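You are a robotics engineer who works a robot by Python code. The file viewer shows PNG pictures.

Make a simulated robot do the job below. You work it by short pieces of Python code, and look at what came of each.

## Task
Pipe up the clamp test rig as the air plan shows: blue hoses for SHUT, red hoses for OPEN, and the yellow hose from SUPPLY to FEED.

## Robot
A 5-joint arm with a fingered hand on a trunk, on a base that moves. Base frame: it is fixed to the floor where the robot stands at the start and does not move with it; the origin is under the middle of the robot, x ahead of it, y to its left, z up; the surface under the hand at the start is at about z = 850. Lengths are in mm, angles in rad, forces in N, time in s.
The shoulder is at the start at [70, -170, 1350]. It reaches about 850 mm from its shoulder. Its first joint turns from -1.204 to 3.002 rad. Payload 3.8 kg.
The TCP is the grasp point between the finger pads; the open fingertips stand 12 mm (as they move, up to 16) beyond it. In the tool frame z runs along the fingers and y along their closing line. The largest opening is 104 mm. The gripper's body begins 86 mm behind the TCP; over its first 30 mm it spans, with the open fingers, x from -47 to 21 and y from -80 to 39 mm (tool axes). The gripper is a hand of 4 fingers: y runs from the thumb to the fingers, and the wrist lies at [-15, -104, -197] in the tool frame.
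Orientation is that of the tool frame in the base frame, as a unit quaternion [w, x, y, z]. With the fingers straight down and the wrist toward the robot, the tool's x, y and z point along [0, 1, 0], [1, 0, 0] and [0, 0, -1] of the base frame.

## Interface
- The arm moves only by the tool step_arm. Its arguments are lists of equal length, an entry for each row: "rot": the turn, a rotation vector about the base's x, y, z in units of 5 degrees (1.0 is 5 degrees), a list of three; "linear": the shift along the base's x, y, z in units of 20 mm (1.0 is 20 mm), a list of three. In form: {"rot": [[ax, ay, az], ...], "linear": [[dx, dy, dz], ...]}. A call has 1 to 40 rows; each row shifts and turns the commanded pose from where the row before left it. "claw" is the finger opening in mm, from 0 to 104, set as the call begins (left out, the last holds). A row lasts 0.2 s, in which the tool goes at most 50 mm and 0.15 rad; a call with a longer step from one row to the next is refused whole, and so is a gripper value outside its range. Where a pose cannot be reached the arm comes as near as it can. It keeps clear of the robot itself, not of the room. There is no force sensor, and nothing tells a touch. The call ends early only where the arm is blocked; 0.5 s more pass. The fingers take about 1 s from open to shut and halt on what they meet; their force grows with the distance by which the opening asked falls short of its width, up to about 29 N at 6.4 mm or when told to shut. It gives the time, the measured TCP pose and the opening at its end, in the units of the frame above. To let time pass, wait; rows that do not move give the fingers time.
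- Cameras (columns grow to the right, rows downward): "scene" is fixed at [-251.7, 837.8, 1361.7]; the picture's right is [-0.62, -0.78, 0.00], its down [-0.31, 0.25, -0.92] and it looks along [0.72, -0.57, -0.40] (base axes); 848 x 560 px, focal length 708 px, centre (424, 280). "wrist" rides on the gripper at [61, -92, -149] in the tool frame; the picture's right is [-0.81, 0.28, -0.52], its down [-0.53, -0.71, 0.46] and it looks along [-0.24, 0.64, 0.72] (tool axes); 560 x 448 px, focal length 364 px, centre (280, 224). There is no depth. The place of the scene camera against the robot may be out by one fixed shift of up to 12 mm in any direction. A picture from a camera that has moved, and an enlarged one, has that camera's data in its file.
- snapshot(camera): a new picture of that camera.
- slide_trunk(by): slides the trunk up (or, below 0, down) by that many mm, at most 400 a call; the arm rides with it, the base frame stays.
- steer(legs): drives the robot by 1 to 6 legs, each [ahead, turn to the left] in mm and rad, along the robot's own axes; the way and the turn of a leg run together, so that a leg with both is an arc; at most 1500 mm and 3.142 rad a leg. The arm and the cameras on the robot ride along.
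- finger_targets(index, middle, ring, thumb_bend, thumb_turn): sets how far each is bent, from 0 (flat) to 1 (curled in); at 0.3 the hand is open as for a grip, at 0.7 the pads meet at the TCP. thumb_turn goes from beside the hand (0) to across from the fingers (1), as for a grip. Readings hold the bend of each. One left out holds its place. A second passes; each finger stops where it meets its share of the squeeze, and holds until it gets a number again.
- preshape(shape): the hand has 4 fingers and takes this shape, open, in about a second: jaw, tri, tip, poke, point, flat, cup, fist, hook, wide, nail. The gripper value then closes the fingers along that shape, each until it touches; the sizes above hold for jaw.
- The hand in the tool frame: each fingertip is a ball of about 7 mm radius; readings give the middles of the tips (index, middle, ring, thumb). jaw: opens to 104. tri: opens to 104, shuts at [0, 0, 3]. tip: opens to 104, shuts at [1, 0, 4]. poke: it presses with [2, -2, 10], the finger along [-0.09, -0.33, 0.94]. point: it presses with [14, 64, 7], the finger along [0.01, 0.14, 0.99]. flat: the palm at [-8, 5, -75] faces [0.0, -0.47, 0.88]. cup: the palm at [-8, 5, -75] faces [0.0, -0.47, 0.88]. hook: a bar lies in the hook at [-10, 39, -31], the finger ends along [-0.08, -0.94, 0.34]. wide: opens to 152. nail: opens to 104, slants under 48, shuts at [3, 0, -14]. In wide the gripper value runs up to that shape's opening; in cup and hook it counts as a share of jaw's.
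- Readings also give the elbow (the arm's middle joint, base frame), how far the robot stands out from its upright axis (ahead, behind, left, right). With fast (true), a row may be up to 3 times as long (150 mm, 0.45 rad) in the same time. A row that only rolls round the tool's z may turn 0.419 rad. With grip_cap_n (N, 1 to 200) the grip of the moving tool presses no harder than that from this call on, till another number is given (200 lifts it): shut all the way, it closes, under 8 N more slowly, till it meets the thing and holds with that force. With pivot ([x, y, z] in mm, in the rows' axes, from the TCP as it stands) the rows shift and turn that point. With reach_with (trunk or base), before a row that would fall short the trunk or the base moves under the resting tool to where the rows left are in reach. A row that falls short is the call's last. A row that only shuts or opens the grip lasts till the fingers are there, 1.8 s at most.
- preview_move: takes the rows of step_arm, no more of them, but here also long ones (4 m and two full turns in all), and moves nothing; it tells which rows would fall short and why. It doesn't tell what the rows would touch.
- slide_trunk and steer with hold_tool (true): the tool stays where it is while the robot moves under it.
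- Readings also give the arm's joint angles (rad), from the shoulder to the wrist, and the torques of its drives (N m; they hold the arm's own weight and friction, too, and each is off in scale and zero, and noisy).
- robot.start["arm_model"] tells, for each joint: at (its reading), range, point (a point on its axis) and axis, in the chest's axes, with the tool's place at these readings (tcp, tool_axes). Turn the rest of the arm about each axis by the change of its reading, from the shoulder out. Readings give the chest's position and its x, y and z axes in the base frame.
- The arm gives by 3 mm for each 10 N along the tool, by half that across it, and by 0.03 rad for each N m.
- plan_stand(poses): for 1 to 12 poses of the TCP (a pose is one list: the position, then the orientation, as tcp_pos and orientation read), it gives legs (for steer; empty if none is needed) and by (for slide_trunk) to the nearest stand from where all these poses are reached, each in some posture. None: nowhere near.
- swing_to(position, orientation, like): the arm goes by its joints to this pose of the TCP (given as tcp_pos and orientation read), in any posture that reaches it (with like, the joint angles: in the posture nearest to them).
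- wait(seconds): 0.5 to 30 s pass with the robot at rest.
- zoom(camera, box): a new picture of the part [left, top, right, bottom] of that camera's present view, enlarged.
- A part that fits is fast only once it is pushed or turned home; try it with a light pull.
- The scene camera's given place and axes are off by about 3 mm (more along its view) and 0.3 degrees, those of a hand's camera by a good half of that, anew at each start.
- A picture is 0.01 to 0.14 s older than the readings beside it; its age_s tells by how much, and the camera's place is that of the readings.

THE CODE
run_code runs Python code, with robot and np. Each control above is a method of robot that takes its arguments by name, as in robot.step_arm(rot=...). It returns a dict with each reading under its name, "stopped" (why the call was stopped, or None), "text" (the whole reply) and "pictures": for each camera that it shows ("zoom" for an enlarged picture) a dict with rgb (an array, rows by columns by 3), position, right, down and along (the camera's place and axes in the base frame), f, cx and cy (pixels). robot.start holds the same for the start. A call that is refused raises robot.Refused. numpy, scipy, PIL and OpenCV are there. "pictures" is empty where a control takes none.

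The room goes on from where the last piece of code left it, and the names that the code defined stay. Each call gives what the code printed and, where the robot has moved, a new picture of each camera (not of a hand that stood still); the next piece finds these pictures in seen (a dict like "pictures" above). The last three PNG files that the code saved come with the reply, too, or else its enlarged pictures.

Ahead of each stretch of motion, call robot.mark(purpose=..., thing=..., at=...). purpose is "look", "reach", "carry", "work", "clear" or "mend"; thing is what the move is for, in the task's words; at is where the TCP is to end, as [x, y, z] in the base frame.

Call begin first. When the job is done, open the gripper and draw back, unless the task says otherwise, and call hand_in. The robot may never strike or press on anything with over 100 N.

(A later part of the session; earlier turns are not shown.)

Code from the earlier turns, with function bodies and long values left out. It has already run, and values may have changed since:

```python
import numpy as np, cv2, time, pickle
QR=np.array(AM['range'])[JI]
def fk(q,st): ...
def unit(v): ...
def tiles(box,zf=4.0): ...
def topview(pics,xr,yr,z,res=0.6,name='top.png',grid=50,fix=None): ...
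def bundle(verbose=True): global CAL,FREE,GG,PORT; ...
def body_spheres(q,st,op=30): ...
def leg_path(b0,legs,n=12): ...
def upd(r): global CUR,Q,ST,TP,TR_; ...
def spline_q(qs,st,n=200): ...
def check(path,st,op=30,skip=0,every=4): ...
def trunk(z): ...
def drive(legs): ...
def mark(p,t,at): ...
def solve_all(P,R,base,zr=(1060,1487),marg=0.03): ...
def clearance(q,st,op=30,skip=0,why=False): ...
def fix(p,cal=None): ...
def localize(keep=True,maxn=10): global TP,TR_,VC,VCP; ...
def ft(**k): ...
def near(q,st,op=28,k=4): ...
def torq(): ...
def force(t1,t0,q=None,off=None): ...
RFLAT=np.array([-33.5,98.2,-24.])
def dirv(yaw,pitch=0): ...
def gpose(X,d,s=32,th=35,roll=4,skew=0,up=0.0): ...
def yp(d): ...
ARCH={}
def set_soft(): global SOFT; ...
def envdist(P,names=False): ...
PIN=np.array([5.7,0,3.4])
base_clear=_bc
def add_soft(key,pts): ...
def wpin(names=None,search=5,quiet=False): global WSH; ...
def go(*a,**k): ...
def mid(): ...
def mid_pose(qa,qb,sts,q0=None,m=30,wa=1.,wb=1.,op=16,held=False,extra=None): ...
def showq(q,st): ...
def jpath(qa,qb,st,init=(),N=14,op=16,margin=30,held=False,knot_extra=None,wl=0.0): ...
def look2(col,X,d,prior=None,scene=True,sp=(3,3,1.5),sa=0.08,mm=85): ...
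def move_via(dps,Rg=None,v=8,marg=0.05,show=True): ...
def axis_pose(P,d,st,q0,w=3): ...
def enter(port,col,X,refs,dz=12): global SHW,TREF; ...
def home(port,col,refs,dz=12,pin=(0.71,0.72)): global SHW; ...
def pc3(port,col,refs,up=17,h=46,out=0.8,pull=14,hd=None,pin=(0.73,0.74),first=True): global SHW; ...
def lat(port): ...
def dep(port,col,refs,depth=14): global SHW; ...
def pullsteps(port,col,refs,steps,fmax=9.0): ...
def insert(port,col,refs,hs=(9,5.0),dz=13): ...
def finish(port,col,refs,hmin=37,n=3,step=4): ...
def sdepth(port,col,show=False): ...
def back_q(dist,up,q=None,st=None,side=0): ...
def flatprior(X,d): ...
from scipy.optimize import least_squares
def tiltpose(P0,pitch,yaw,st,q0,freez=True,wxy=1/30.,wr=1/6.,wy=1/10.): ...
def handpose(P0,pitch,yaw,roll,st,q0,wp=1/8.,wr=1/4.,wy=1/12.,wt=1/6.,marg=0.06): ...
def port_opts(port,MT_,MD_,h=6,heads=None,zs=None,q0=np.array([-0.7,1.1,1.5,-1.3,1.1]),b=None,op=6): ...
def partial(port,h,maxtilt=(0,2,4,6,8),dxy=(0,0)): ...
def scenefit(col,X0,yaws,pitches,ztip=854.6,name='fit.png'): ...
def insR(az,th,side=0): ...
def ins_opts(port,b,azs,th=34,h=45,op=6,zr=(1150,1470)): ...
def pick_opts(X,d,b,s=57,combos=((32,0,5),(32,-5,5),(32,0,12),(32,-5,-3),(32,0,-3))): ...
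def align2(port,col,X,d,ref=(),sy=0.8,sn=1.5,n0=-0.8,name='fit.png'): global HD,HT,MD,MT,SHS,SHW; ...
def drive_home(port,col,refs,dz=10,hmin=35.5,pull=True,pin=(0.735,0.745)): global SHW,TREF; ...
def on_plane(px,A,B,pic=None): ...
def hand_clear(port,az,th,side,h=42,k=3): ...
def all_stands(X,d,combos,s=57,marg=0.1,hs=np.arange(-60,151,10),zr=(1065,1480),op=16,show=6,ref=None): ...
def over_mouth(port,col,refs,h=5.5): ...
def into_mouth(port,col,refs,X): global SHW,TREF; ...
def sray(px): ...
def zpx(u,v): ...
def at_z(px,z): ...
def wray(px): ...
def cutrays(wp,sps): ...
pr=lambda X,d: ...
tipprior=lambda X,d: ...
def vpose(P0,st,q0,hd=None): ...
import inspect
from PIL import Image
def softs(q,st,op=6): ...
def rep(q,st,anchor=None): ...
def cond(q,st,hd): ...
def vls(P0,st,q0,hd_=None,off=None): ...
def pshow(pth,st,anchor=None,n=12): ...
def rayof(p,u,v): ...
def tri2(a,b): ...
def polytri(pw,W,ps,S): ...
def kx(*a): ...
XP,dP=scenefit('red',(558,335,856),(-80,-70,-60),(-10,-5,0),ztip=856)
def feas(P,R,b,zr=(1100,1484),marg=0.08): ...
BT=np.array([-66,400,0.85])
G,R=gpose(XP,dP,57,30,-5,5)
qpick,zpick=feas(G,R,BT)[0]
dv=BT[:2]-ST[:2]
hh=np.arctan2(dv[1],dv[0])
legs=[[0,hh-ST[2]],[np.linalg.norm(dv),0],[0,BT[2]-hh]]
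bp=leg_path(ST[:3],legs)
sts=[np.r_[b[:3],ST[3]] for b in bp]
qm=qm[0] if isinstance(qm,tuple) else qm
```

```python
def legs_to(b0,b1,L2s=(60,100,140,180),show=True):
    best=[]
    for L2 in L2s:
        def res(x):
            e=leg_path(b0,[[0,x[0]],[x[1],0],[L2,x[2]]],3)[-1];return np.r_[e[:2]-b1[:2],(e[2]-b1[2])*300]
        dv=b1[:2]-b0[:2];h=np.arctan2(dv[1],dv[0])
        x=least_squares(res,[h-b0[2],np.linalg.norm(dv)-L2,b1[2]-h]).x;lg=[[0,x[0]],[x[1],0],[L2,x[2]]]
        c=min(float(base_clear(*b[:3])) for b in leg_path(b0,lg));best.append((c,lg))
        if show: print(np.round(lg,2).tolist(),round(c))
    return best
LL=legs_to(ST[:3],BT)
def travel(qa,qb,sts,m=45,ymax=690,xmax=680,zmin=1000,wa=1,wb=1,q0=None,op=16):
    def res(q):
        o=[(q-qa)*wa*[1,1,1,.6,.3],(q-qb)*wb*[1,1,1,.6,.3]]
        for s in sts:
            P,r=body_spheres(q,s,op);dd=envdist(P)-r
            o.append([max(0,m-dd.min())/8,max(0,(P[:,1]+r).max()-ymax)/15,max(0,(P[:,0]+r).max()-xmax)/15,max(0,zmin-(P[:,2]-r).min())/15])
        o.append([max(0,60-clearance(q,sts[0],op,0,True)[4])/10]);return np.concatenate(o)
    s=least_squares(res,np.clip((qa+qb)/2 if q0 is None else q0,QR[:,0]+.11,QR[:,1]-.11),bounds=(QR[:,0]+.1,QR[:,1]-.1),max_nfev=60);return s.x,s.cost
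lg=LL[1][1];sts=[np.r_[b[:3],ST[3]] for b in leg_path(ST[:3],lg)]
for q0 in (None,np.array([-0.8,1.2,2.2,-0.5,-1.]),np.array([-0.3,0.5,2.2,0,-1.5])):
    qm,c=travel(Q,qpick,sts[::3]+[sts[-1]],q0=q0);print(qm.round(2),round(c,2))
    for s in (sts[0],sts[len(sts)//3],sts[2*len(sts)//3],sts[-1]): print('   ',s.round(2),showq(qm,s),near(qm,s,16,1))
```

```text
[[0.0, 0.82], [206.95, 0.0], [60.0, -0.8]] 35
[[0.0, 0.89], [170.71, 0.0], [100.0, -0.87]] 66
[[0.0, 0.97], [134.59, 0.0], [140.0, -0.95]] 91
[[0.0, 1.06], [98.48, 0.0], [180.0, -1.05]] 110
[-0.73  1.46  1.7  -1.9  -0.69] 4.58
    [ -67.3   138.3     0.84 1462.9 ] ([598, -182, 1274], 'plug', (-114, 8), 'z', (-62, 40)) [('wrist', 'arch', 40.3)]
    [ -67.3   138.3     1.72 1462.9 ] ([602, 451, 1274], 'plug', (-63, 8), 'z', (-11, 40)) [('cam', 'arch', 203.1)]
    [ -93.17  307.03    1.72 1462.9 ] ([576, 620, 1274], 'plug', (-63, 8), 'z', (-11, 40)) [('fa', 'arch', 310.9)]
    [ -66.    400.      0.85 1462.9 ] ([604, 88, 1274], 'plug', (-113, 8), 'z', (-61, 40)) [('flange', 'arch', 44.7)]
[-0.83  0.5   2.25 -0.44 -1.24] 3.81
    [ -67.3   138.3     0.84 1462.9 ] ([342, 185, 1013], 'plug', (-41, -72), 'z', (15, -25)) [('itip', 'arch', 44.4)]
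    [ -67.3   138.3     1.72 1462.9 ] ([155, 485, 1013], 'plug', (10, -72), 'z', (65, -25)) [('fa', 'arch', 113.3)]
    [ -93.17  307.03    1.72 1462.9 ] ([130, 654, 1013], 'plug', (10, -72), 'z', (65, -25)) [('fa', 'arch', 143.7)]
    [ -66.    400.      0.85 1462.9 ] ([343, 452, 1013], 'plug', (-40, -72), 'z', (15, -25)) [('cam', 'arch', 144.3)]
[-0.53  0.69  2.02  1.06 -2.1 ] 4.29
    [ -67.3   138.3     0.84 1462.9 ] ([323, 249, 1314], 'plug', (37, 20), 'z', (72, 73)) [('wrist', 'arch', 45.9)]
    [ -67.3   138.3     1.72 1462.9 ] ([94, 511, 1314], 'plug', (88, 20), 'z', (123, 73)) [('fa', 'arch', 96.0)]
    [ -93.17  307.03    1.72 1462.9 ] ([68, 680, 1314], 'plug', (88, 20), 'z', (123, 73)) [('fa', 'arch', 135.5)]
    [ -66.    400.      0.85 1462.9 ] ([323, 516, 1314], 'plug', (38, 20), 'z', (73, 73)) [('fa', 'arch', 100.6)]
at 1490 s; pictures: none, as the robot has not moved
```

```python
lg=LL[1][1];sts=[np.r_[b[:3],ST[3]] for b in leg_path(ST[:3],lg)]
qm,c=travel(Q,qpick,sts[:13:2]+sts[13::4]+[sts[-1]],q0=np.array([-0.83,0.5,2.25,-0.44,-1.24]),m=40,wa=1.3);print(qm.round(2),c,showq(qm,ST),min(near(qm,s,16,1)[0][2] for s in sts))
qx1=handpose(np.array([440,45,1005.]),-45,180,0,ST,Q);rep(qx1,ST)
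qx2=handpose(np.array([340,10,1040.]),-40,185,0,ST,qx1);rep(qx2,ST)
pth=jpath(Q,qm,ST,init=[qx1,qx2],op=16,margin=22);print(check(pth,ST,op=16));pshow(pth,ST)
```

```text
[-0.84  0.52  2.06  0.09 -0.85] 3.871326139121691 ([335, 204, 1009], 'plug', (79, -77), 'z', (25, -27)) 32.3
[-0.84  1.19  2.17 -0.98  0.63] [ 444.   52. 1004.] x (156, -32) z (-50, -55) roll -12.0
       [('palm2', 'arch', -20), ('palm4', 'arch', -3)] {'a': [(-20, 'palm2'), (-3, 'tbase')]}  ([444, 52, 1004], 'plug', (160, -66), 'z', (-50, -55))
[-1.06  1.3   2.45 -1.37  1.08] [ 349.   15. 1036.] x (139, -29) z (-76, -56) roll -16.0
       [('rmcp', 'arch', 15), ('rprox', 'arch', 24)] {}  ([349, 15, 1036], 'plug', (148, -63), 'z', (-76, -56))
path: min clear (-35.2, 'flange', 'arch') at 0.06 self 123 z 982.0 1017.0 len 538.0
(np.float64(-35.21142035077047), np.float64(122.6334263389436))
[-0.69, 1.02, 1.82, -0.26, -0.19] roll -10 ([513, 102, 976], 'plug', (-151, -81)) tip [505, 97, 920] {'a': [(-18, 'flange'), (-15, 'wr1')]} [('flange', 'arch', -18)] 
[-0.58, 0.85, 1.88, -0.45, -0.42] roll -13 ([507, 131, 978], 'plug', (-117, -82)) tip [503, 124, 921] {'a': [(-28, 'flange'), (-19, 'wr1')], 'r': [(-6, 'rprox'), (-5, 'mprox')]} [('flange', 'arch', -28)] 
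[-0.54, 0.77, 2.02, -0.66, -0.41] roll -12 ([483, 156, 996], 'plug', (-140, -82)) tip [477, 151, 940] {'r': [(-7, 'mdip'), (3, 'tip_')]} [('mdip', 'arch', -6)] 
[-0.63, 0.8, 2.2, -0.84, -0.21] roll -10 ([431, 148, 1010], 'plug', (-172, -76)) tip [417, 146, 955] {} [('rmcp', 'arch', 12)] 
[-0.67, 0.86, 2.22, -1.05, 0.03] roll -15 ([421, 97, 1002], 'plug', (-175, -70)) tip [402, 96, 948] {'a': [(-3, 'tmcp')]} [('tmcp', 'arch', -3)] 
[-0.74, 0.9, 2.27, -1.19, 0.22] roll -19 ([397, 61, 1001], 'plug', (-180, -67)) tip [374, 61, 949] {'a': [(-9, 'ipip'), (0, 'mpip')]} [('ipip', 'arch', -9)] 
[-0.89, 0.93, 2.37, -1.26, 0.37] roll -22 ([342, 34, 1003], 'plug', (176, -61)) tip [314, 36, 953] {} [('rprox', 'arch', 20)] 
[-1.01, 0.96, 2.4, -1.19, 0.61] roll -21 ([299, 21, 993], 'plug', (161, -55)) tip [268, 32, 946] {} [('ttip', 'lever3', 49)] 
[-1.02, 0.94, 2.37, -0.92, 0.43] roll -14 ([293, 65, 987], 'plug', (165, -52)) tip [260, 74, 942] {} [('itip', 'lever2', 29)] 
[-0.99, 0.88, 2.33, -0.7, 0.15] roll -7 ([300, 103, 986], 'plug', (171, -56)) tip [268, 108, 939] {} [('ttip', 'lever2', 30)] 
[-0.95, 0.8, 2.27, -0.47, -0.14] roll -1 ([309, 138, 988], 'plug', (172, -63)) tip [283, 141, 937] {} [('ttip', 'lever2', 40)] 
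[-0.91, 0.7, 2.19, -0.24, -0.43] roll 3 ([319, 168, 993], 'plug', (160, -73)) tip [303, 174, 939] {} [('itip', 'lever1', 38)] 
[-0.86, 0.58, 2.1, -0.01, -0.72] roll 5 ([331, 194, 1003], 'plug', (108, -79)) tip [327, 205, 947] {} [('ttip', 'lever1', 45)] 
[-0.84, 0.52, 2.06, 0.09, -0.85] roll 5 ([335, 204, 1009], 'plug', (79, -77)) tip [338, 217, 954] {} [('itip', 'arch', 39)]
at 1490 s; pictures: none, as the robot has not moved
```

```python
def greedy(pts,st,q0,m=15,op=16,wp=1/8.,wq=4.0,skip=('b',),extra=None):
    keep={k:ARCH.pop(k) for k in skip if k in ARCH};set_soft();qs=[q0]
    try:
        for P0 in pts:
            qp=qs[-1]
            def res(q):
                t,R,_,_=fk(q,st);P,r=body_spheres(q,st,op);dd=envdist(P)-r
                return np.r_[(t+R@PIN-P0)*wp,np.maximum(0,m-dd)/8,(q-qp)*wq,extra(q) if extra else 0]
            qs.append(least_squares(res,np.clip(qp,QR[:,0]+.07,QR[:,1]-.07),bounds=(QR[:,0]+.06,QR[:,1]-.06),max_nfev=40).x)
    finally:
        ARCH.update(keep);set_soft()
    return qs
pts=[np.array(p,float) for p in ((492,80,982),(468,58,990),(440,38,1000),(405,20,1012),(365,8,1025),(325,10,1035),(295,40,1040),(285,90,1040),(300,150,1030))]
qs=greedy(pts,ST,Q)
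for q in qs: print(q.round(2),showq(q,ST),softs(q,ST,16),[(n[0],n[1],round(n[2])) for n in near(q,ST,16,12) if n[1]!='arch'][:1],(fk(q,ST)[2][-1]).round())
```

```text
[-0.69  1.02  1.82 -0.26 -0.19] ([513, 102, 976], 'plug', (-151, -81), 'z', (-3, -42)) {'a': [(-18, 'flange'), (-15, 'wr1')], 'r': [(4, 'iprox')]} [] [ 419.   42. 1109.]
[-0.86  1.21  1.75  0.03 -0.24] ([494, 80, 976], 'plug', (-122, -77), 'z', (12, -43)) {} [] [ 424.    3. 1115.]
[-1.02  1.44  1.65  0.36 -0.11] ([472, 62, 981], 'plug', (-135, -69), 'z', (27, -54)) {'b': [(-16, 'flange'), (-13, 'wr1')]} [] [ 447.  -22. 1131.]
[-1.09  1.47  1.49  0.78 -0.15] ([441, 39, 995], 'plug', (-150, -66), 'z', (54, -57)) {'b': [(-21, 'flange')]} [] [ 457.  -62. 1135.]
[-1.09  1.38  1.4   1.05 -0.1 ] ([406, 22, 1010], 'plug', (-173, -59), 'z', (70, -54)) {'b': [(2, 'tbase')]} [] [ 441.  -99. 1130.]
[-1.09  1.27  1.36  1.25 -0.07] ([366, 9, 1024], 'plug', (173, -51), 'z', (80, -48)) {} [] [ 411. -128. 1120.]
[-1.09  1.17  1.37  1.36 -0.04] ([326, 11, 1035], 'plug', (164, -43), 'z', (85, -42)) {} [('ttip', 'lever3', 69)] [ 373. -139. 1108.]
[-1.09  1.09  1.48  1.32 -0.03] ([295, 40, 1040], 'plug', (159, -39), 'z', (85, -38)) {} [('tip_', 'lever3', 78)] [ 339. -118. 1099.]
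[-1.02  0.96  1.59  1.19 -0.02] ([285, 89, 1041], 'plug', (149, -37), 'z', (79, -33)) {} [('ttip', 'lever2', 74)] [ 311.  -77. 1086.]
[-0.88  0.76  1.66  1.01  0.  ] ([300, 148, 1031], 'plug', (135, -33), 'z', (68, -30)) {} [('tip_', 'lever2', 63)] [ 290.  -22. 1064.]
at 1490 s; pictures: none, as the robot has not moved
```

```python
def ex(q):
    R=fk(q,ST)[1];yw=np.degrees(np.arctan2(R[0,1],-R[1,1]))%360   # 180: thumb to the right
    return [max(0,yw-192)/4,max(0,165-yw)/4]
pts=[np.array(p,float) for p in ((492,80,980),(468,56,985),(440,34,990),(405,12,1000),(365,-5,1010),(325,-5,1020),(295,30,1030),(285,90,1035),(300,150,1030))]
qs=greedy(pts,ST,Q,extra=ex,m=10)
for q in qs:
    t,R,_,_=fk(q,ST);print(q.round(2),showq(q,ST),softs(q,ST,16),[(n[0],n[1],round(n[2])) for n in near(q,ST,16,12) if n[1]!='arch'][:1],'cam',(t+R@[61,-92,-149]).round())
```

```text
[-0.69  1.02  1.82 -0.26 -0.19] ([513, 102, 976], 'plug', (-151, -81), 'z', (-3, -42)) {'a': [(-18, 'flange'), (-15, 'wr1')], 'r': [(4, 'iprox')]} [] cam [ 374.    6. 1055.]
[-0.82  1.17  1.78 -0.08 -0.04] ([495, 80, 971], 'plug', (-158, -75), 'z', (3, -49)) {} [] cam [ 376.  -29. 1064.]
[-0.96  1.34  1.83 -0.14  0.16] ([473, 58, 970], 'plug', (-154, -66), 'z', (-6, -56)) {} [] cam [ 364.  -37. 1088.]
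[-1.06  1.43  2.   -0.47  0.23] ([445, 30, 974], 'plug', (-138, -60), 'z', (-26, -52)) {} [] cam [ 328.  -31. 1105.]
[-1.07  1.36  2.17 -0.88  0.5 ] ([409, 6, 989], 'plug', (-156, -60), 'z', (-49, -49)) {'a': [(2, 'rmcp')]} [] cam [ 275.    0. 1118.]
[-1.09  1.28  2.33 -1.11  0.39] ([366, -4, 1008], 'plug', (-148, -58), 'z', (-53, -45)) {} [('itip', 'lever3', 50)] cam [ 232.    4. 1137.]
[-1.09  1.17  2.43 -1.23  0.29] ([326, -4, 1019], 'plug', (-149, -55), 'z', (-57, -45)) {} [('itip', 'lever3', 56)] cam [ 196.    9. 1152.]
[-1.09  1.12  2.45 -1.09  0.36] ([303, 30, 1012], 'plug', (-167, -55), 'z', (-56, -55)) {} [('idip', 'lever2', 58)] cam [ 183.   24. 1155.]
[-1.09  1.22  2.45 -0.81  0.44] ([290, 94, 1019], 'plug', (-179, -52), 'z', (-38, -69)) {} [('itip', 'lever2', 60)] cam [ 188.   39. 1164.]
[-0.99  1.13  2.43 -0.66  0.47] ([300, 149, 1032], 'plug', (163, -49), 'z', (-6, -75)) {} [('itip', 'lever1', 78)] cam [ 197.   68. 1164.]
at 1490 s; pictures: none, as the robot has not moved
```

```python
qe=qs[8]*0.5+qs[9]*0.5
pth=spline_q(qs[:8]+[qe],ST);c=check(pth,ST,op=16,skip=25)
keep=dict(ARCH);ARCH.clear();set_soft();ch=check(pth,ST,op=16);ARCH.update(keep);set_soft()
sw=[near(qe,s,16,1)[0] for s in sts];print(min(sw,key=lambda a:a[2]))
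if ch[0]>10 and ch[1]>30:
    mark('clear','blue hose, hand out of the arches',fk(qe,ST)[0])
    go(pth,v=14,w=0.09,acc=4,v1=3,quiet=True);print(Q.round(2))
```

```text
path: min clear (-18.0, 'flange', 'arch') at 0.0 self 138 z 974.0 1029.0 len 370.0
path: min clear (31.1, 'itip', 'plugV3S') at 0.0 self 138 z 974.0 1029.0 len 370.0
('rdip', 'arch', 55.9)
[-1.04  1.18  2.44 -0.74  0.48]
at 1497 s; pictures: scene, wrist
```

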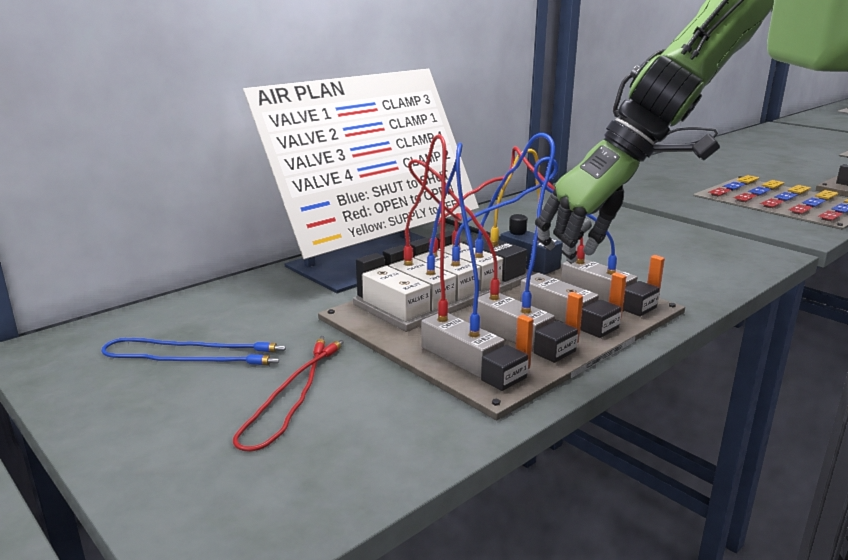

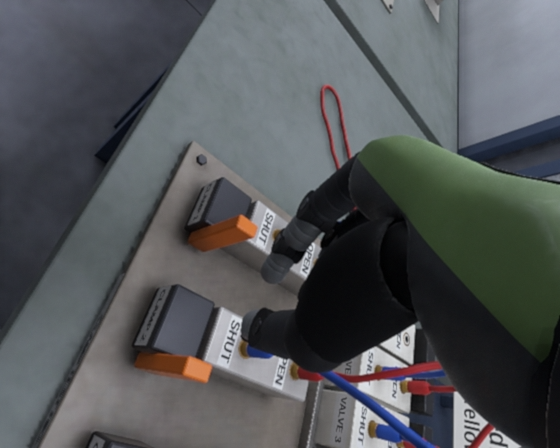

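```python
mark('reach','red hose plug',XP-dP*57)
lg=legs_to(ST[:3],BT,(100,))[0][1]
drive(lg);print(ST)
z=robot.zoom(camera='scene',box=[400,110,680,300]);Image.fromarray(z['pictures']['zoom']['rgb']).save('z1.png')
```

```text
[[0.0, 0.89], [169.91, 0.0], [100.0, -0.87]] 66
t 1502.9 stopped None tcp [302.1, 385.0, 1028.2] op 17.3 st [-63.7, 399.8, 0.849, 1461.7] q [-1.04, 1.19, 2.44, -0.74, 0.48] model-meas [1.9, 2.0, 0.4] 0.12
[ -63.7   399.8     0.85 1461.7 ]
at 1503 s; pictures: scene, wrist, z1.png
```

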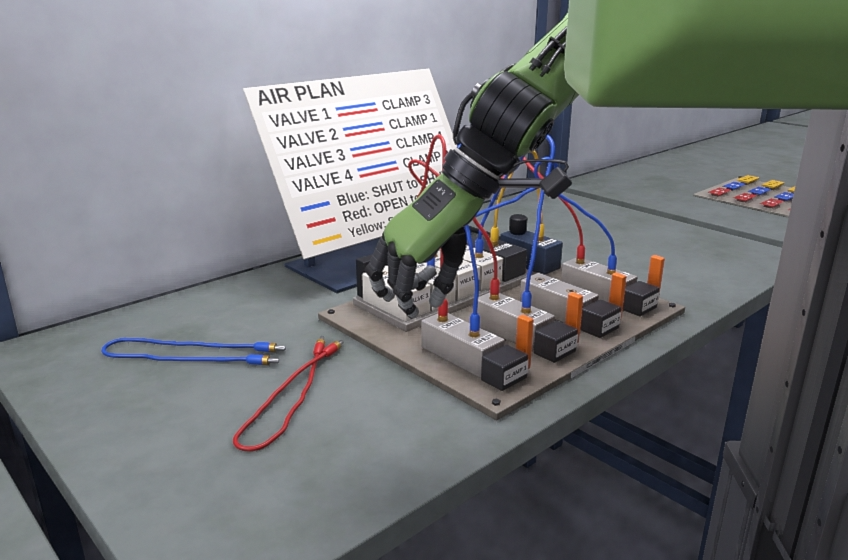

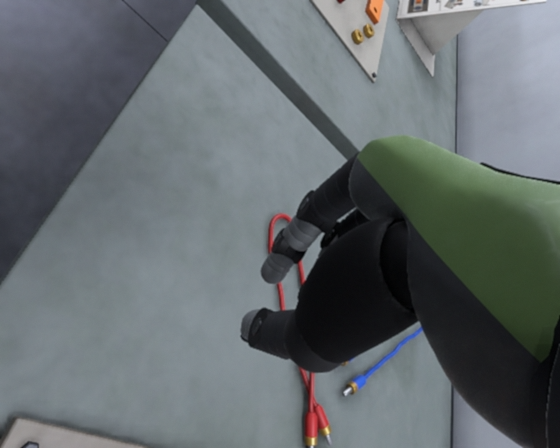

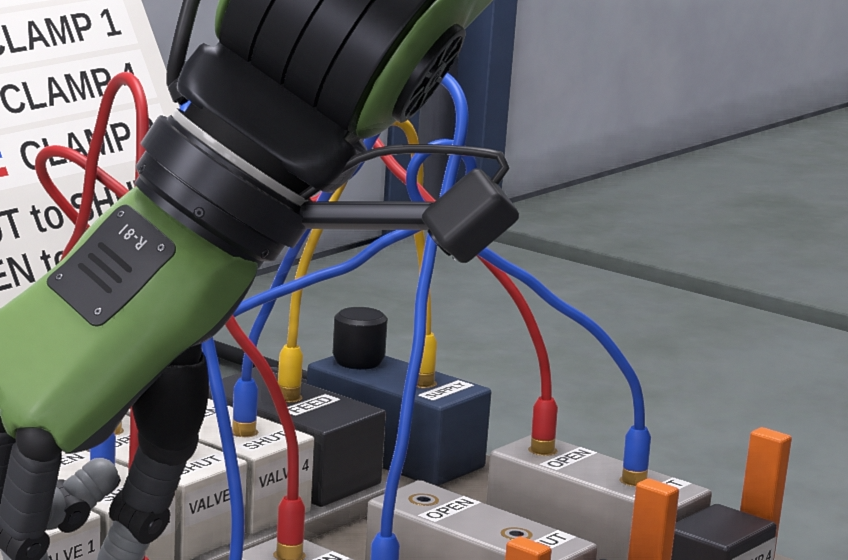

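```python
for ro in (-3,-5,-8):
  for s_ in (56,35,18):
    G,R=gpose(XP,dP,s_,30,ro,5)
    for q,z in feas(G,R,ST[:3],marg=0.04):
        s=np.r_[ST[:3],z];print(ro,s_,G.round(),round(z),q.round(2),[(n[0],n[1],round(n[2],1)) for n in near(q,s,16,5)],(fk(q,s)[0]+R@[61,-92,-149]).round())
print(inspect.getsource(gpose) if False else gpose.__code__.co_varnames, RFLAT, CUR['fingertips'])
```

```text
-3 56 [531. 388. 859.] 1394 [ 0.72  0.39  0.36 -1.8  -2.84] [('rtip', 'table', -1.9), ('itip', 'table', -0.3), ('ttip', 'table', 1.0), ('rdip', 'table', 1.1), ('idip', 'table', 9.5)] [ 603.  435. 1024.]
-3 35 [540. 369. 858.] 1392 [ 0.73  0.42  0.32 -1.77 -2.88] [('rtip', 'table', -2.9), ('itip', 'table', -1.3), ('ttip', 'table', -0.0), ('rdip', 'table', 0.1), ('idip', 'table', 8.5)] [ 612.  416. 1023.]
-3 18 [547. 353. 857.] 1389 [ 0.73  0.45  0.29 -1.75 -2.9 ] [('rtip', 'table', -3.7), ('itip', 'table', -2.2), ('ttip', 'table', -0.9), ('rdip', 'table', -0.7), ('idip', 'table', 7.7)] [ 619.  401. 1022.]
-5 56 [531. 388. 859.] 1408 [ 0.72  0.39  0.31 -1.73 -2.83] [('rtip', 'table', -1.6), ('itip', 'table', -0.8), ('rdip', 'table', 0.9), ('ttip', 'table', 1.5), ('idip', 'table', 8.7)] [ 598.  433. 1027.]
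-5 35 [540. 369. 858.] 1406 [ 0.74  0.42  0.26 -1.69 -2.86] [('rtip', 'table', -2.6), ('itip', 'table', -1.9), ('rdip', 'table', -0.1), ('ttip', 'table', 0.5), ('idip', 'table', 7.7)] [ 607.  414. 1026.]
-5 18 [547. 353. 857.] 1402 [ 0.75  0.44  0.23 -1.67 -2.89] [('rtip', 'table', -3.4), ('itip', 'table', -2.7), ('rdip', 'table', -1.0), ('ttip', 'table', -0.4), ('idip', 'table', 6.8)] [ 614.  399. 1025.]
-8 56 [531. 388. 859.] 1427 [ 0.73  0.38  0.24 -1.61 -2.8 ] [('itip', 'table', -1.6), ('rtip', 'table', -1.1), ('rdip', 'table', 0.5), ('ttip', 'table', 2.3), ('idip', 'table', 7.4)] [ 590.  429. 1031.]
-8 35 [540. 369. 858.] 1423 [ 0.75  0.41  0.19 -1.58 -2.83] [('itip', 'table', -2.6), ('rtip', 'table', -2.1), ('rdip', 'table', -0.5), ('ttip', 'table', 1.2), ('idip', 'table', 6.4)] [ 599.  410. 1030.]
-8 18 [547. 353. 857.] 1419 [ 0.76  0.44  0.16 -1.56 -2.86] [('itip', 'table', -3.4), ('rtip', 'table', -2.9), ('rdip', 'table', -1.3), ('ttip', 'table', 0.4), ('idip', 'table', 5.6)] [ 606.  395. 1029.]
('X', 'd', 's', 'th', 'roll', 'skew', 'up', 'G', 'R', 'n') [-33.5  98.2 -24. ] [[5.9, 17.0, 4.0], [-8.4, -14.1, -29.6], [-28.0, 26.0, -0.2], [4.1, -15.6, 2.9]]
at 1503 s; pictures: none, as the robot has not moved
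```

```python
G,R=gpose(XP,dP,22,30,-3,5);(qh,zh),=feas(G,R,ST[:3],marg=0.04)
print(qh.round(2),zh)
ft(ring=0.0)
pth=jpath(Q,qh,ST,op=16,margin=35);c=check(pth,ST,op=16);pshow(pth,ST,n=8)
```

```text
[ 0.73  0.44  0.3  -1.76 -2.9 ] 1390.0011342895696
{'ring': 0.0} t 1504.2 fingers op 17.6 bend [0.63, 0.86, 0.14, 0.64, 0.99] [[5.9, 17.0, 4.0], [-8.4, -14.1, -29.6], [-31.2, 82.1, -12.2], [4.1, -15.6, 2.9]] 
path: min clear (34.9, 'itip', 'V1') at 0.66 self 135 z 929.0 1029.0 len 437.0
[-1.04, 1.19, 2.44, -0.74, 0.48] roll -6 ([299, 387, 1024], 'plug', (173, -51)) tip [264, 391, 980] {} [('rtip', 'arch', 146)] 
[-0.9, 1.06, 2.31, -0.88, 0.17] roll -15 ([379, 355, 1003], 'plug', (-169, -65)) tip [355, 350, 952] {} [('tip_', 'arch', 94)] 
[-0.71, 0.93, 2.13, -1.01, -0.16] roll -27 ([454, 322, 989], 'plug', (-133, -67)) tip [439, 305, 937] {} [('tip_', 'arch', 60)] 
[-0.48, 0.81, 1.9, -1.14, -0.53] roll -41 ([520, 292, 980], 'plug', (-112, -55)) tip [508, 262, 933] {} [('tmcp', 'arch', 60)] 
[-0.22, 0.72, 1.64, -1.3, -0.99] roll -61 ([570, 271, 977], 'plug', (-108, -36)) tip [556, 227, 944] {} [('itip', 'V1', 42)] 
[0.02, 0.64, 1.4, -1.5, -1.55] roll -74 ([594, 270, 977], 'plug', (-105, -13)) tip [580, 217, 965] {} [('idip', 'V1', 39)] 
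[0.26, 0.56, 1.11, -1.7, -2.08] roll -49 ([591, 292, 964], 'plug', (-96, 2)) tip [585, 236, 966] {} [('itip', 'V1', 41)] 
[0.5, 0.49, 0.72, -1.79, -2.52] roll -22 ([574, 324, 942], 'plug', (-85, 3)) tip [579, 267, 944] {} [('itip', 'V1', 62)] 
[0.73, 0.44, 0.3, -1.76, -2.9] roll -3 ([545, 357, 929], 'plug', (-76, -8)) tip [559, 302, 921] {} [('itip', 'plate', 68)]
at 1504 s; pictures: scene, wrist
```

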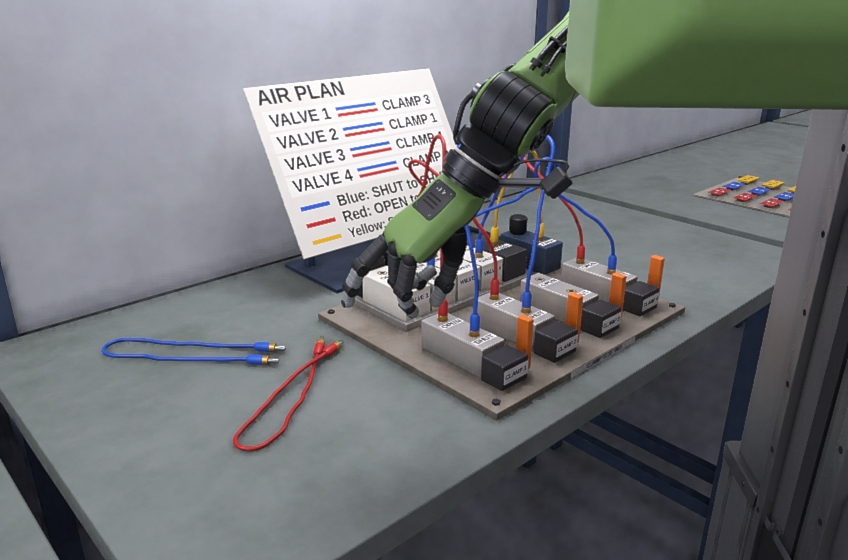

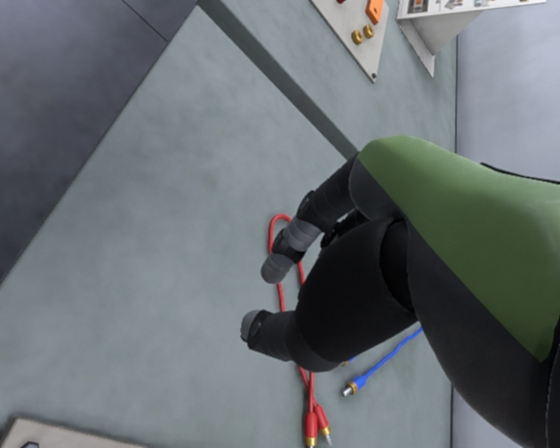

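```python
def KX(fn):
    def kx(*a):
        q=[x for x in a if np.ndim(x)==1 and len(x)==5][0];t,R,_,_=fk(q,ST);return np.atleast_1d(np.array(fn(t+R@PIN,R,q),float))
    return kx
pth=jpath(Q,qh,ST,op=16,margin=35,knot_extra=KX(lambda p,R,q:[max(0,352-p[1])*0.4,max(0,p[0]-570)*0.4]));c=check(pth,ST,op=16);pshow(pth,ST,n=5)
if c[0]>25 and c[1]>30:
    go(pth,v=24,w=0.12,acc=4,v1=3,quiet=True);trunk(ST[3]-40)
    print(look2('red',XP,dP,prior=flatprior if False else None))
```

```text
path: min clear (52.8, 'rdip', 'table') at 0.8 self 112 z 922.0 1029.0 len 268.0
[-1.04, 1.19, 2.44, -0.74, 0.48] roll -6 ([299, 387, 1024], 'plug', (173, -51)) tip [264, 391, 980] {} [('rtip', 'arch', 146)] 
[-0.73, 0.75, 2.31, -1.06, -0.15] roll -18 ([373, 371, 996], 'plug', (-166, -67)) tip [352, 365, 943] {} [('tip_', 'arch', 112)] 
[-0.35, 0.5, 2.02, -1.42, -0.81] roll -44 ([435, 363, 962], 'plug', (-125, -49)) tip [413, 333, 919] {} [('idip', 'table', 96)] 
[0.03, 0.41, 1.53, -1.72, -1.49] roll -61 ([484, 360, 936], 'plug', (-113, -16)) tip [463, 310, 920] {} [('idip', 'table', 66)] 
[0.39, 0.39, 0.91, -1.84, -2.19] roll -31 ([523, 359, 924], 'plug', (-95, 3)) tip [517, 302, 927] {} [('rdip', 'table', 53)] 
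[0.73, 0.44, 0.3, -1.76, -2.9] roll -3 ([545, 357, 929], 'plug', (-76, -8)) tip [559, 302, 921] {} [('itip', 'plate', 68)] 
t 1512.3 stopped None tcp [542.1, 362.2, 887.9] op 17.6 st [-65.6, 398.1, 0.85, 1422.3] q [0.73, 0.44, 0.31, -1.76, -2.9] model-meas [-1.4, 0.2, 1.3] 0.15
fit n [9, 54] err 0.07 tip [559.8, 333.3, 852.9] yaw -66.6 pitch -1.3
  theta 28.4 side -3.1 {'i': [28.4, 20.2, 34.6], 'm': [55.2, -12.3, 57.3], 'r': [81.3, 97.8, 40.7], 't': [28.7, -12.4, 34.7]} op 17.6
(array([559.77, 333.32, 852.91]), array([ 0.4 , -0.92, -0.02]))
at 1512 s; pictures: scene, wrist, 3448_zoom.png, 3449_zoom.png
```

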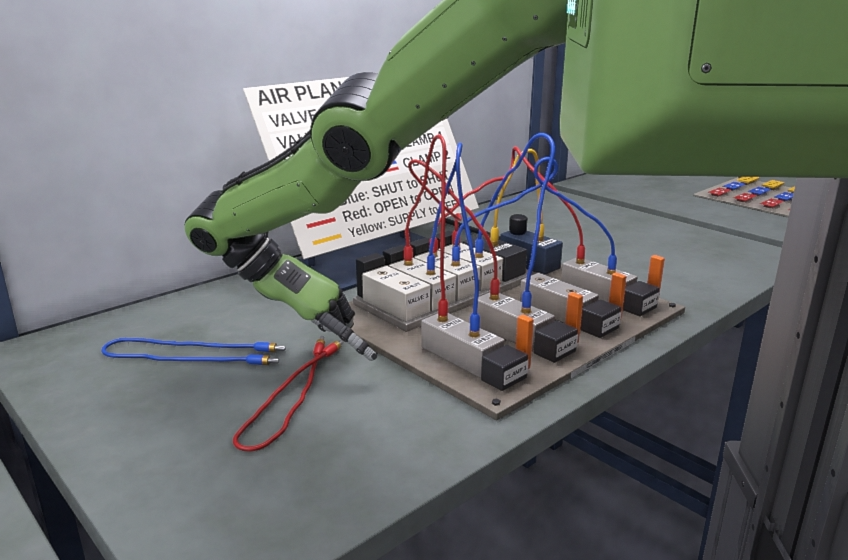

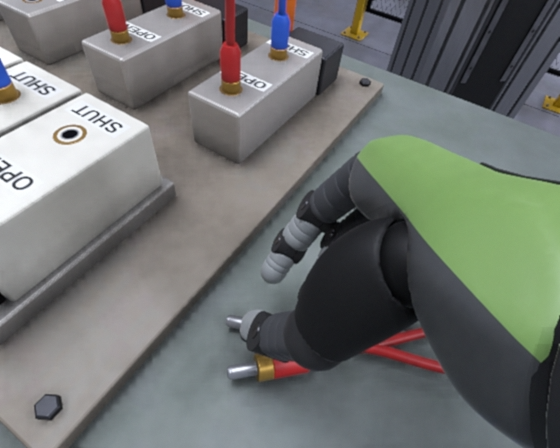

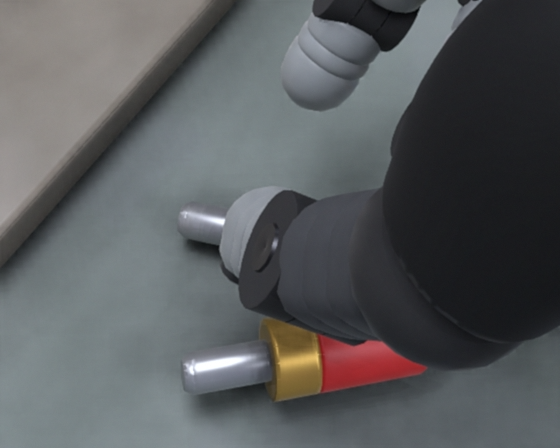

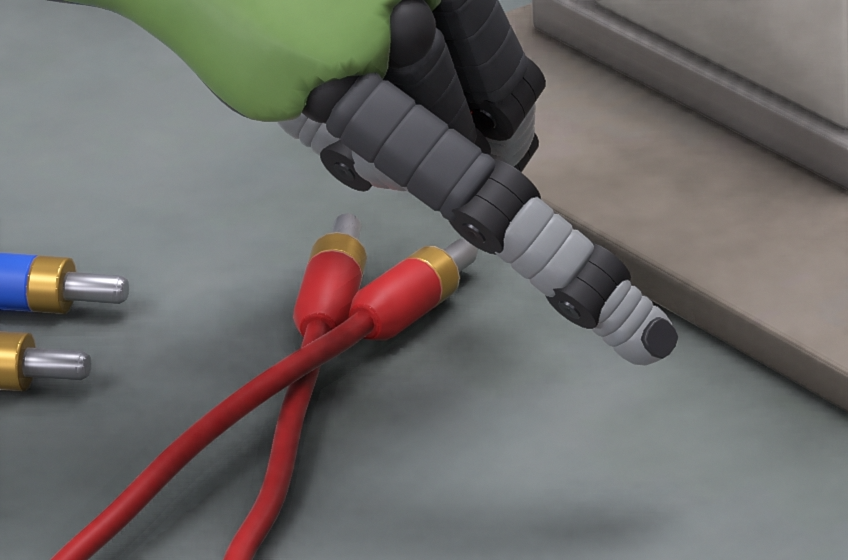

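```python
SHW=wpin(['V1S','V1O']);print(SHW)
XP,dP=look2('red',np.array([554.7,337.2,857.]),dirv(-65,-2),prior=flatprior)
XP2,dP2=look2('red',np.array([580,356,858.]),dirv(-40,1),prior=flatprior)
print(XP,yp(dP),XP2,yp(dP2),mid(),mid()+SHW)
```

```text
wpin ['V1S'] [-2.5 -0.6  2.3] res 0.03
[-2.47 -0.58  2.32]
fit n [11, 52] err 0.11 tip [553.6, 338.3, 856.5] yaw -64.0 pitch -3.4
  theta 30.6 side -5.6 {'i': [23.6, 18.2, 31.7], 'm': [49.8, -15.6, 53.3], 'r': [80.2, 93.3, 35.9], 't': [22.5, -14.4, 31.7]} op 17.6
fit n [32, 40] err 0.07 tip [576.2, 358.8, 861.2] yaw -39.7 pitch 5.8
  theta 21.8 side -30.2 {'i': [29.4, 39.5, 30.2], 'm': [36.1, -0.3, 56.1], 'r': [111.0, 85.0, 41.9], 't': [14.9, 10.3, 30.6]} op 17.6
[553.56 338.29 856.55] (-64, -3) [576.22 358.76 861.24] (-40, 6) [543.56 356.32 887.06] [541.09 355.74 889.38]
at 1512 s; pictures: 3453_zoom.png, 3454_zoom.png, 3455_zoom.png
```

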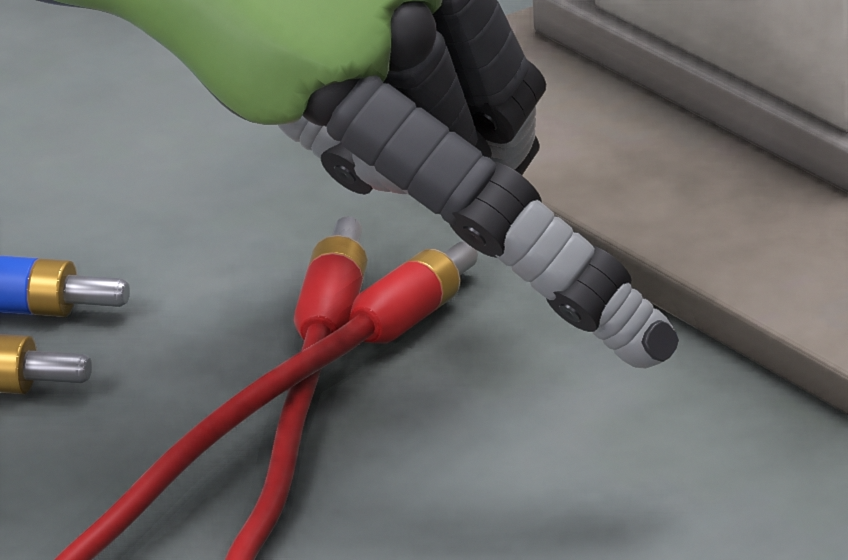

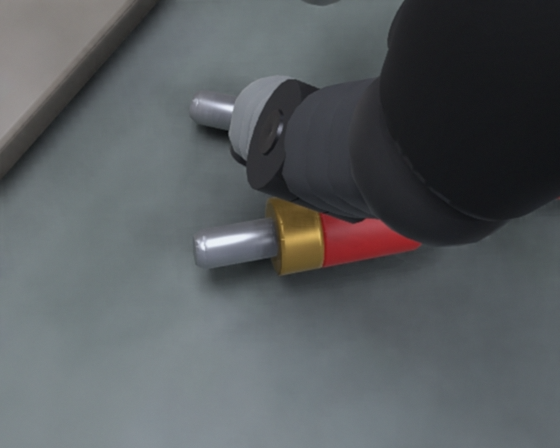

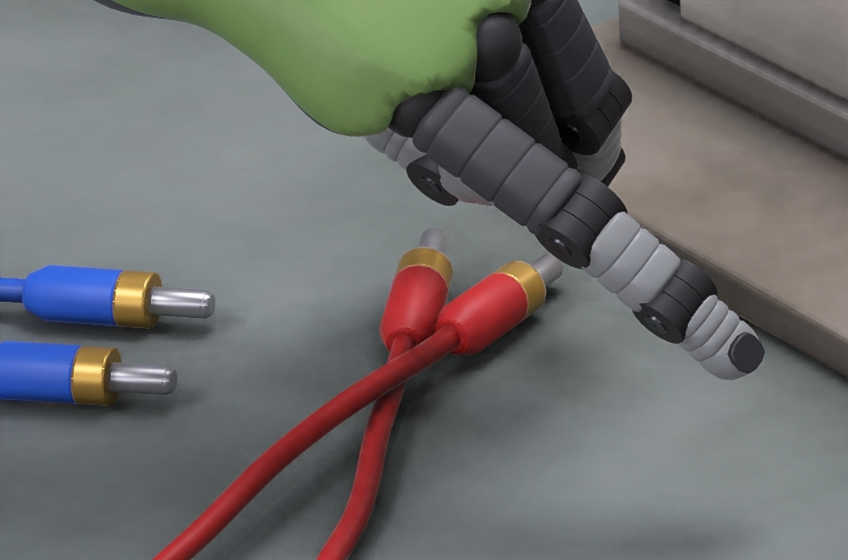

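```python
es=-unit(np.r_[dP[:2],0]);et=np.array([es[1],-es[0],0]);print(es,et)
def stp(s_,t_,z): return np.r_[(XP+es*s_+et*t_)[:2],z]
m=mid()+SHW
move_via([np.r_[(stp(7,-1,0)-m)[:2],0]],v=8)
T0_=torq();m=mid()+SHW;trunk(ST[3]-(m[2]-860.5));SHW=wpin(['V1S','V1O']);m=mid()+SHW;print(m,force(torq(),T0_)[0])
T=np.array(CUR['fingertips']);print([(TP+TR_@T[i]+SHW).round(1) for i in (0,3,2)])
```

```text
[-0.44  0.9  -0.  ] [0.9  0.44 0.  ]
err [-0.6  0.6 -0.2] [ 0.74  0.46  0.27 -1.72 -2.92] [('itip', 'plate', 26.2), ('rtip', 'table', 28.6)]
t 1514.4 stopped None tcp [549.4, 350.1, 860.7] op 17.0 st [-65.2, 397.5, 0.85, 1392.2] q [0.74, 0.47, 0.27, -1.73, -2.92] model-meas [0.7, 0.0, 0.6] 0.07
wpin ['V1S'] [-1.6  0.1  0.8] res 0.02
[549.85 344.41 860.73] [-0.1 -0.1  2.1]
[array([535.6, 337.8, 859.8]), array([564.1, 351. , 861.7]), array([441.9, 354.9, 862.4])]
at 1514 s; pictures: scene, wrist, 3458_zoom.png
```

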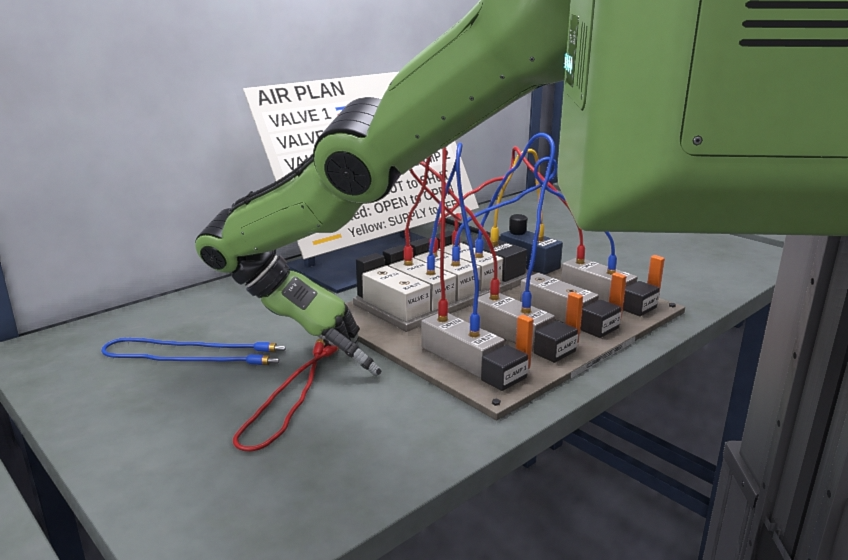

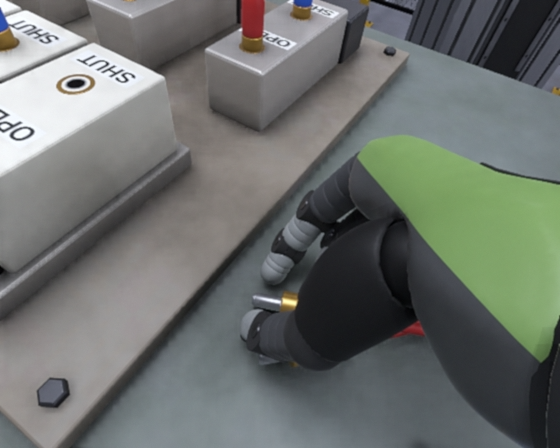

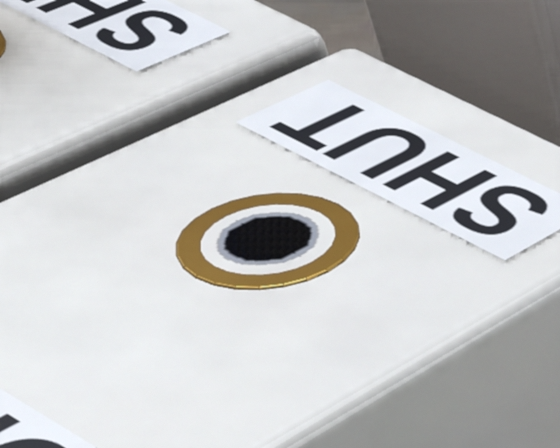

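```python
m=mid()+SHW
move_via([stp(22,-8,860.5)-m,stp(40,-15,860.3)-m,stp(55,-17,860.)-m],v=6)
SHW=wpin(['V1S','V1O']);print(mid()+SHW,force(torq(),T0_)[0])
z=robot.zoom(camera='wrist',box=[150,210,390,400]);Image.fromarray(z['pictures']['zoom']['rgb']).save('z1.png')
z=robot.zoom(camera='scene',box=[250,310,390,400]);Image.fromarray(z['pictures']['zoom']['rgb']).save('z2.png')
```

```text
err [ 2.9 -0.5 -0.9] [ 0.6   0.38  0.58 -1.93 -2.83] [('rtip', 'table', -1.8), ('rdip', 'table', 1.3)]
wpin [] [0. 0. 0.] res None
[513.37 378.45 859.94] [ 2.2 -1.   4.1]
at 1519 s; pictures: scene, wrist, z1.png, z2.png
```

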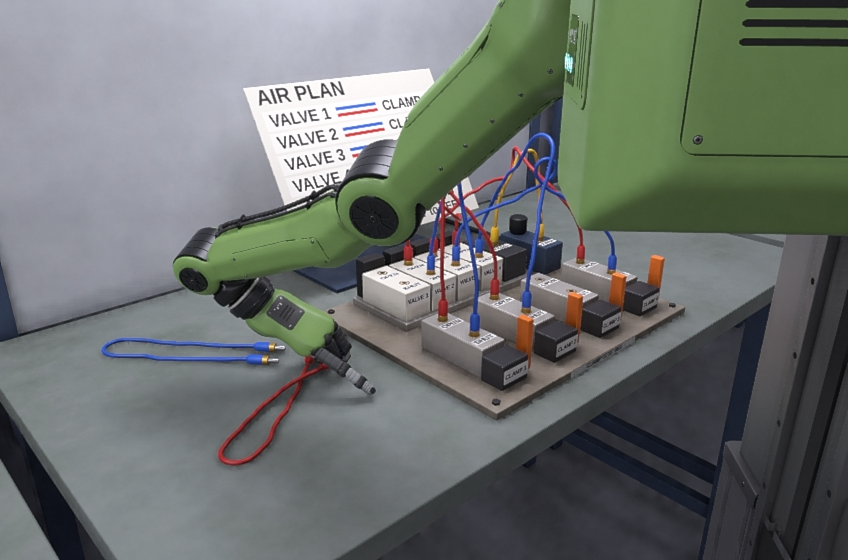

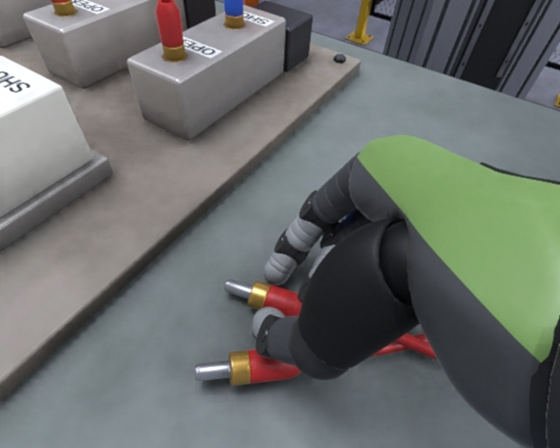

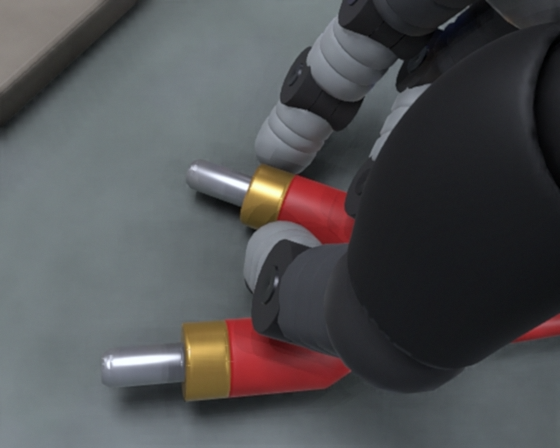

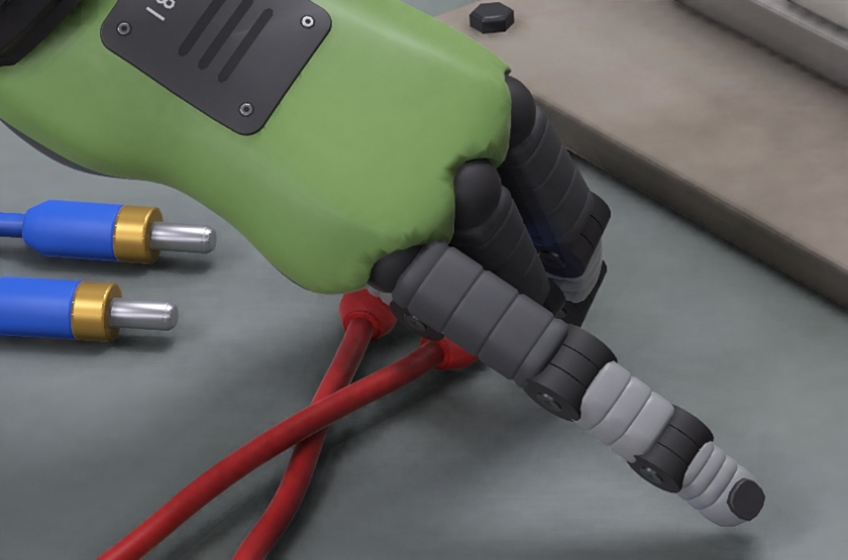

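```python
SHW=np.array([-1.6,0.1,0.8]);m=mid()+SHW
XP,dP=look2('red',m+dirv(-72,0)*24,dirv(-72,0),prior=flatprior,scene=False,sp=(5,5,1.5),sa=0.15)
XP2,dP2=look2('red',np.array([556,378,858.]),dirv(-45,1),prior=flatprior,scene=False,sp=(6,6,1.5),sa=0.15)
print(XP,yp(dP),XP2,yp(dP2),m)
topview(tiles([230,330,370,420],4.0),(440,620),(310,490),858,0.25,'top.png',grid=20,fix=fix)
```

```text
fit n [35] err 0.1 tip [521.9, 353.1, 857.0] yaw -66.1 pitch -2.6
  theta 32.1 side -2.5 {'i': [24.6, 17.1, 2.8], 'm': [56.8, -20.9, 22.5], 'r': [80.6, 89.6, 4.7], 't': [30.4, -19.2, 2.1]} op 20.4
fit n [39] err 0.06 tip [561.8, 376.6, 858.6] yaw -44.9 pitch 2.5
  theta 27.5 side -23.9 {'i': [40.6, 51.8, 4.4], 'm': [55.2, 5.4, 26.7], 'r': [119.0, 99.1, 10.5], 't': [32.8, 15.9, 4.2]} op 20.4
[521.92 353.14 857.04] (-66, -3) [561.81 376.64 858.58] (-45, 2) [511.77 378.55 860.74]
at 1521 s; pictures: top.png
```

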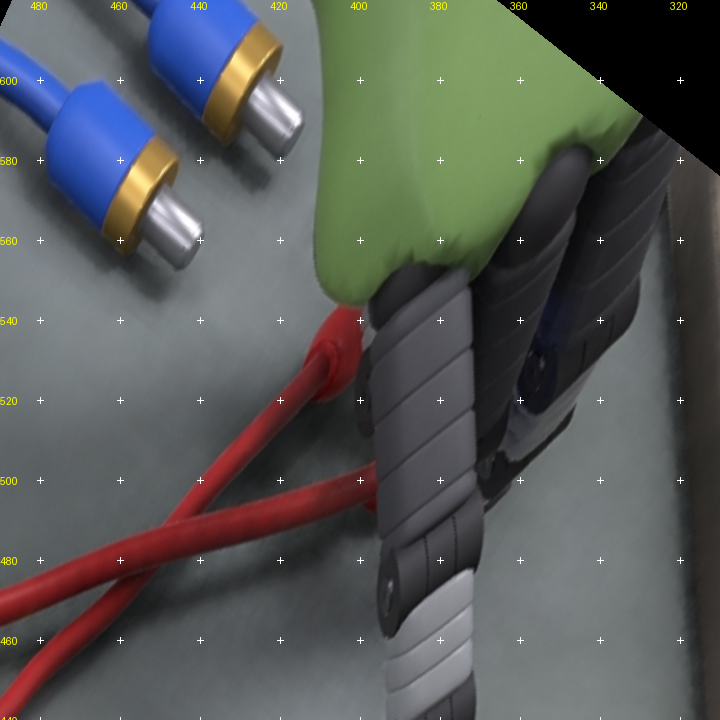

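```python
for ro in (-2,-4,-6,-8):
    G,R=gpose(XP,dP,55,30,ro,3);print(ro,[(q.round(2).tolist(),round(z)) for q,z in feas(G,R,ST[:3],marg=0.03)])
print(ST)
trunk(ST[3]+19)
ft(index=.65,thumb_bend=.66)
SHW=wpin(['V1S']) ;print(SHW,mid())
```

```text
-2 [([0.67, 0.33, 0.41, -1.81, -2.79], 1416)]
-4 [([0.66, 0.33, 0.37, -1.75, -2.78], 1428)]
-6 [([0.66, 0.32, 0.34, -1.68, -2.76], 1440)]
-8 [([0.65, 0.32, 0.32, -1.63, -2.74], 1451)]
[ -65.4   397.4     0.85 1392.2 ]
t 1521.6 stopped None tcp [514.2, 385.5, 875.9] op 0.1 st [-65.0, 398.8, 0.85, 1410.1] q [0.6, 0.38, 0.57, -1.93, -2.82] model-meas [-1.1, 1.2, 1.0] 0.16
{'index': 0.65, 'thumb_bend': 0.66} t 1522.5 fingers op 12.6 bend [0.65, 0.86, 0.0, 0.67, 0.99] [[6.3, 13.9, 4.0], [-8.4, -14.1, -29.6], [-34.0, 97.3, -24.6], [4.1, -14.0, 4.4]] 
wpin [] [0. 0. 0.] res None
[0. 0. 0.] [516.67 379.79 875.17]
at 1523 s; pictures: scene, wrist
```

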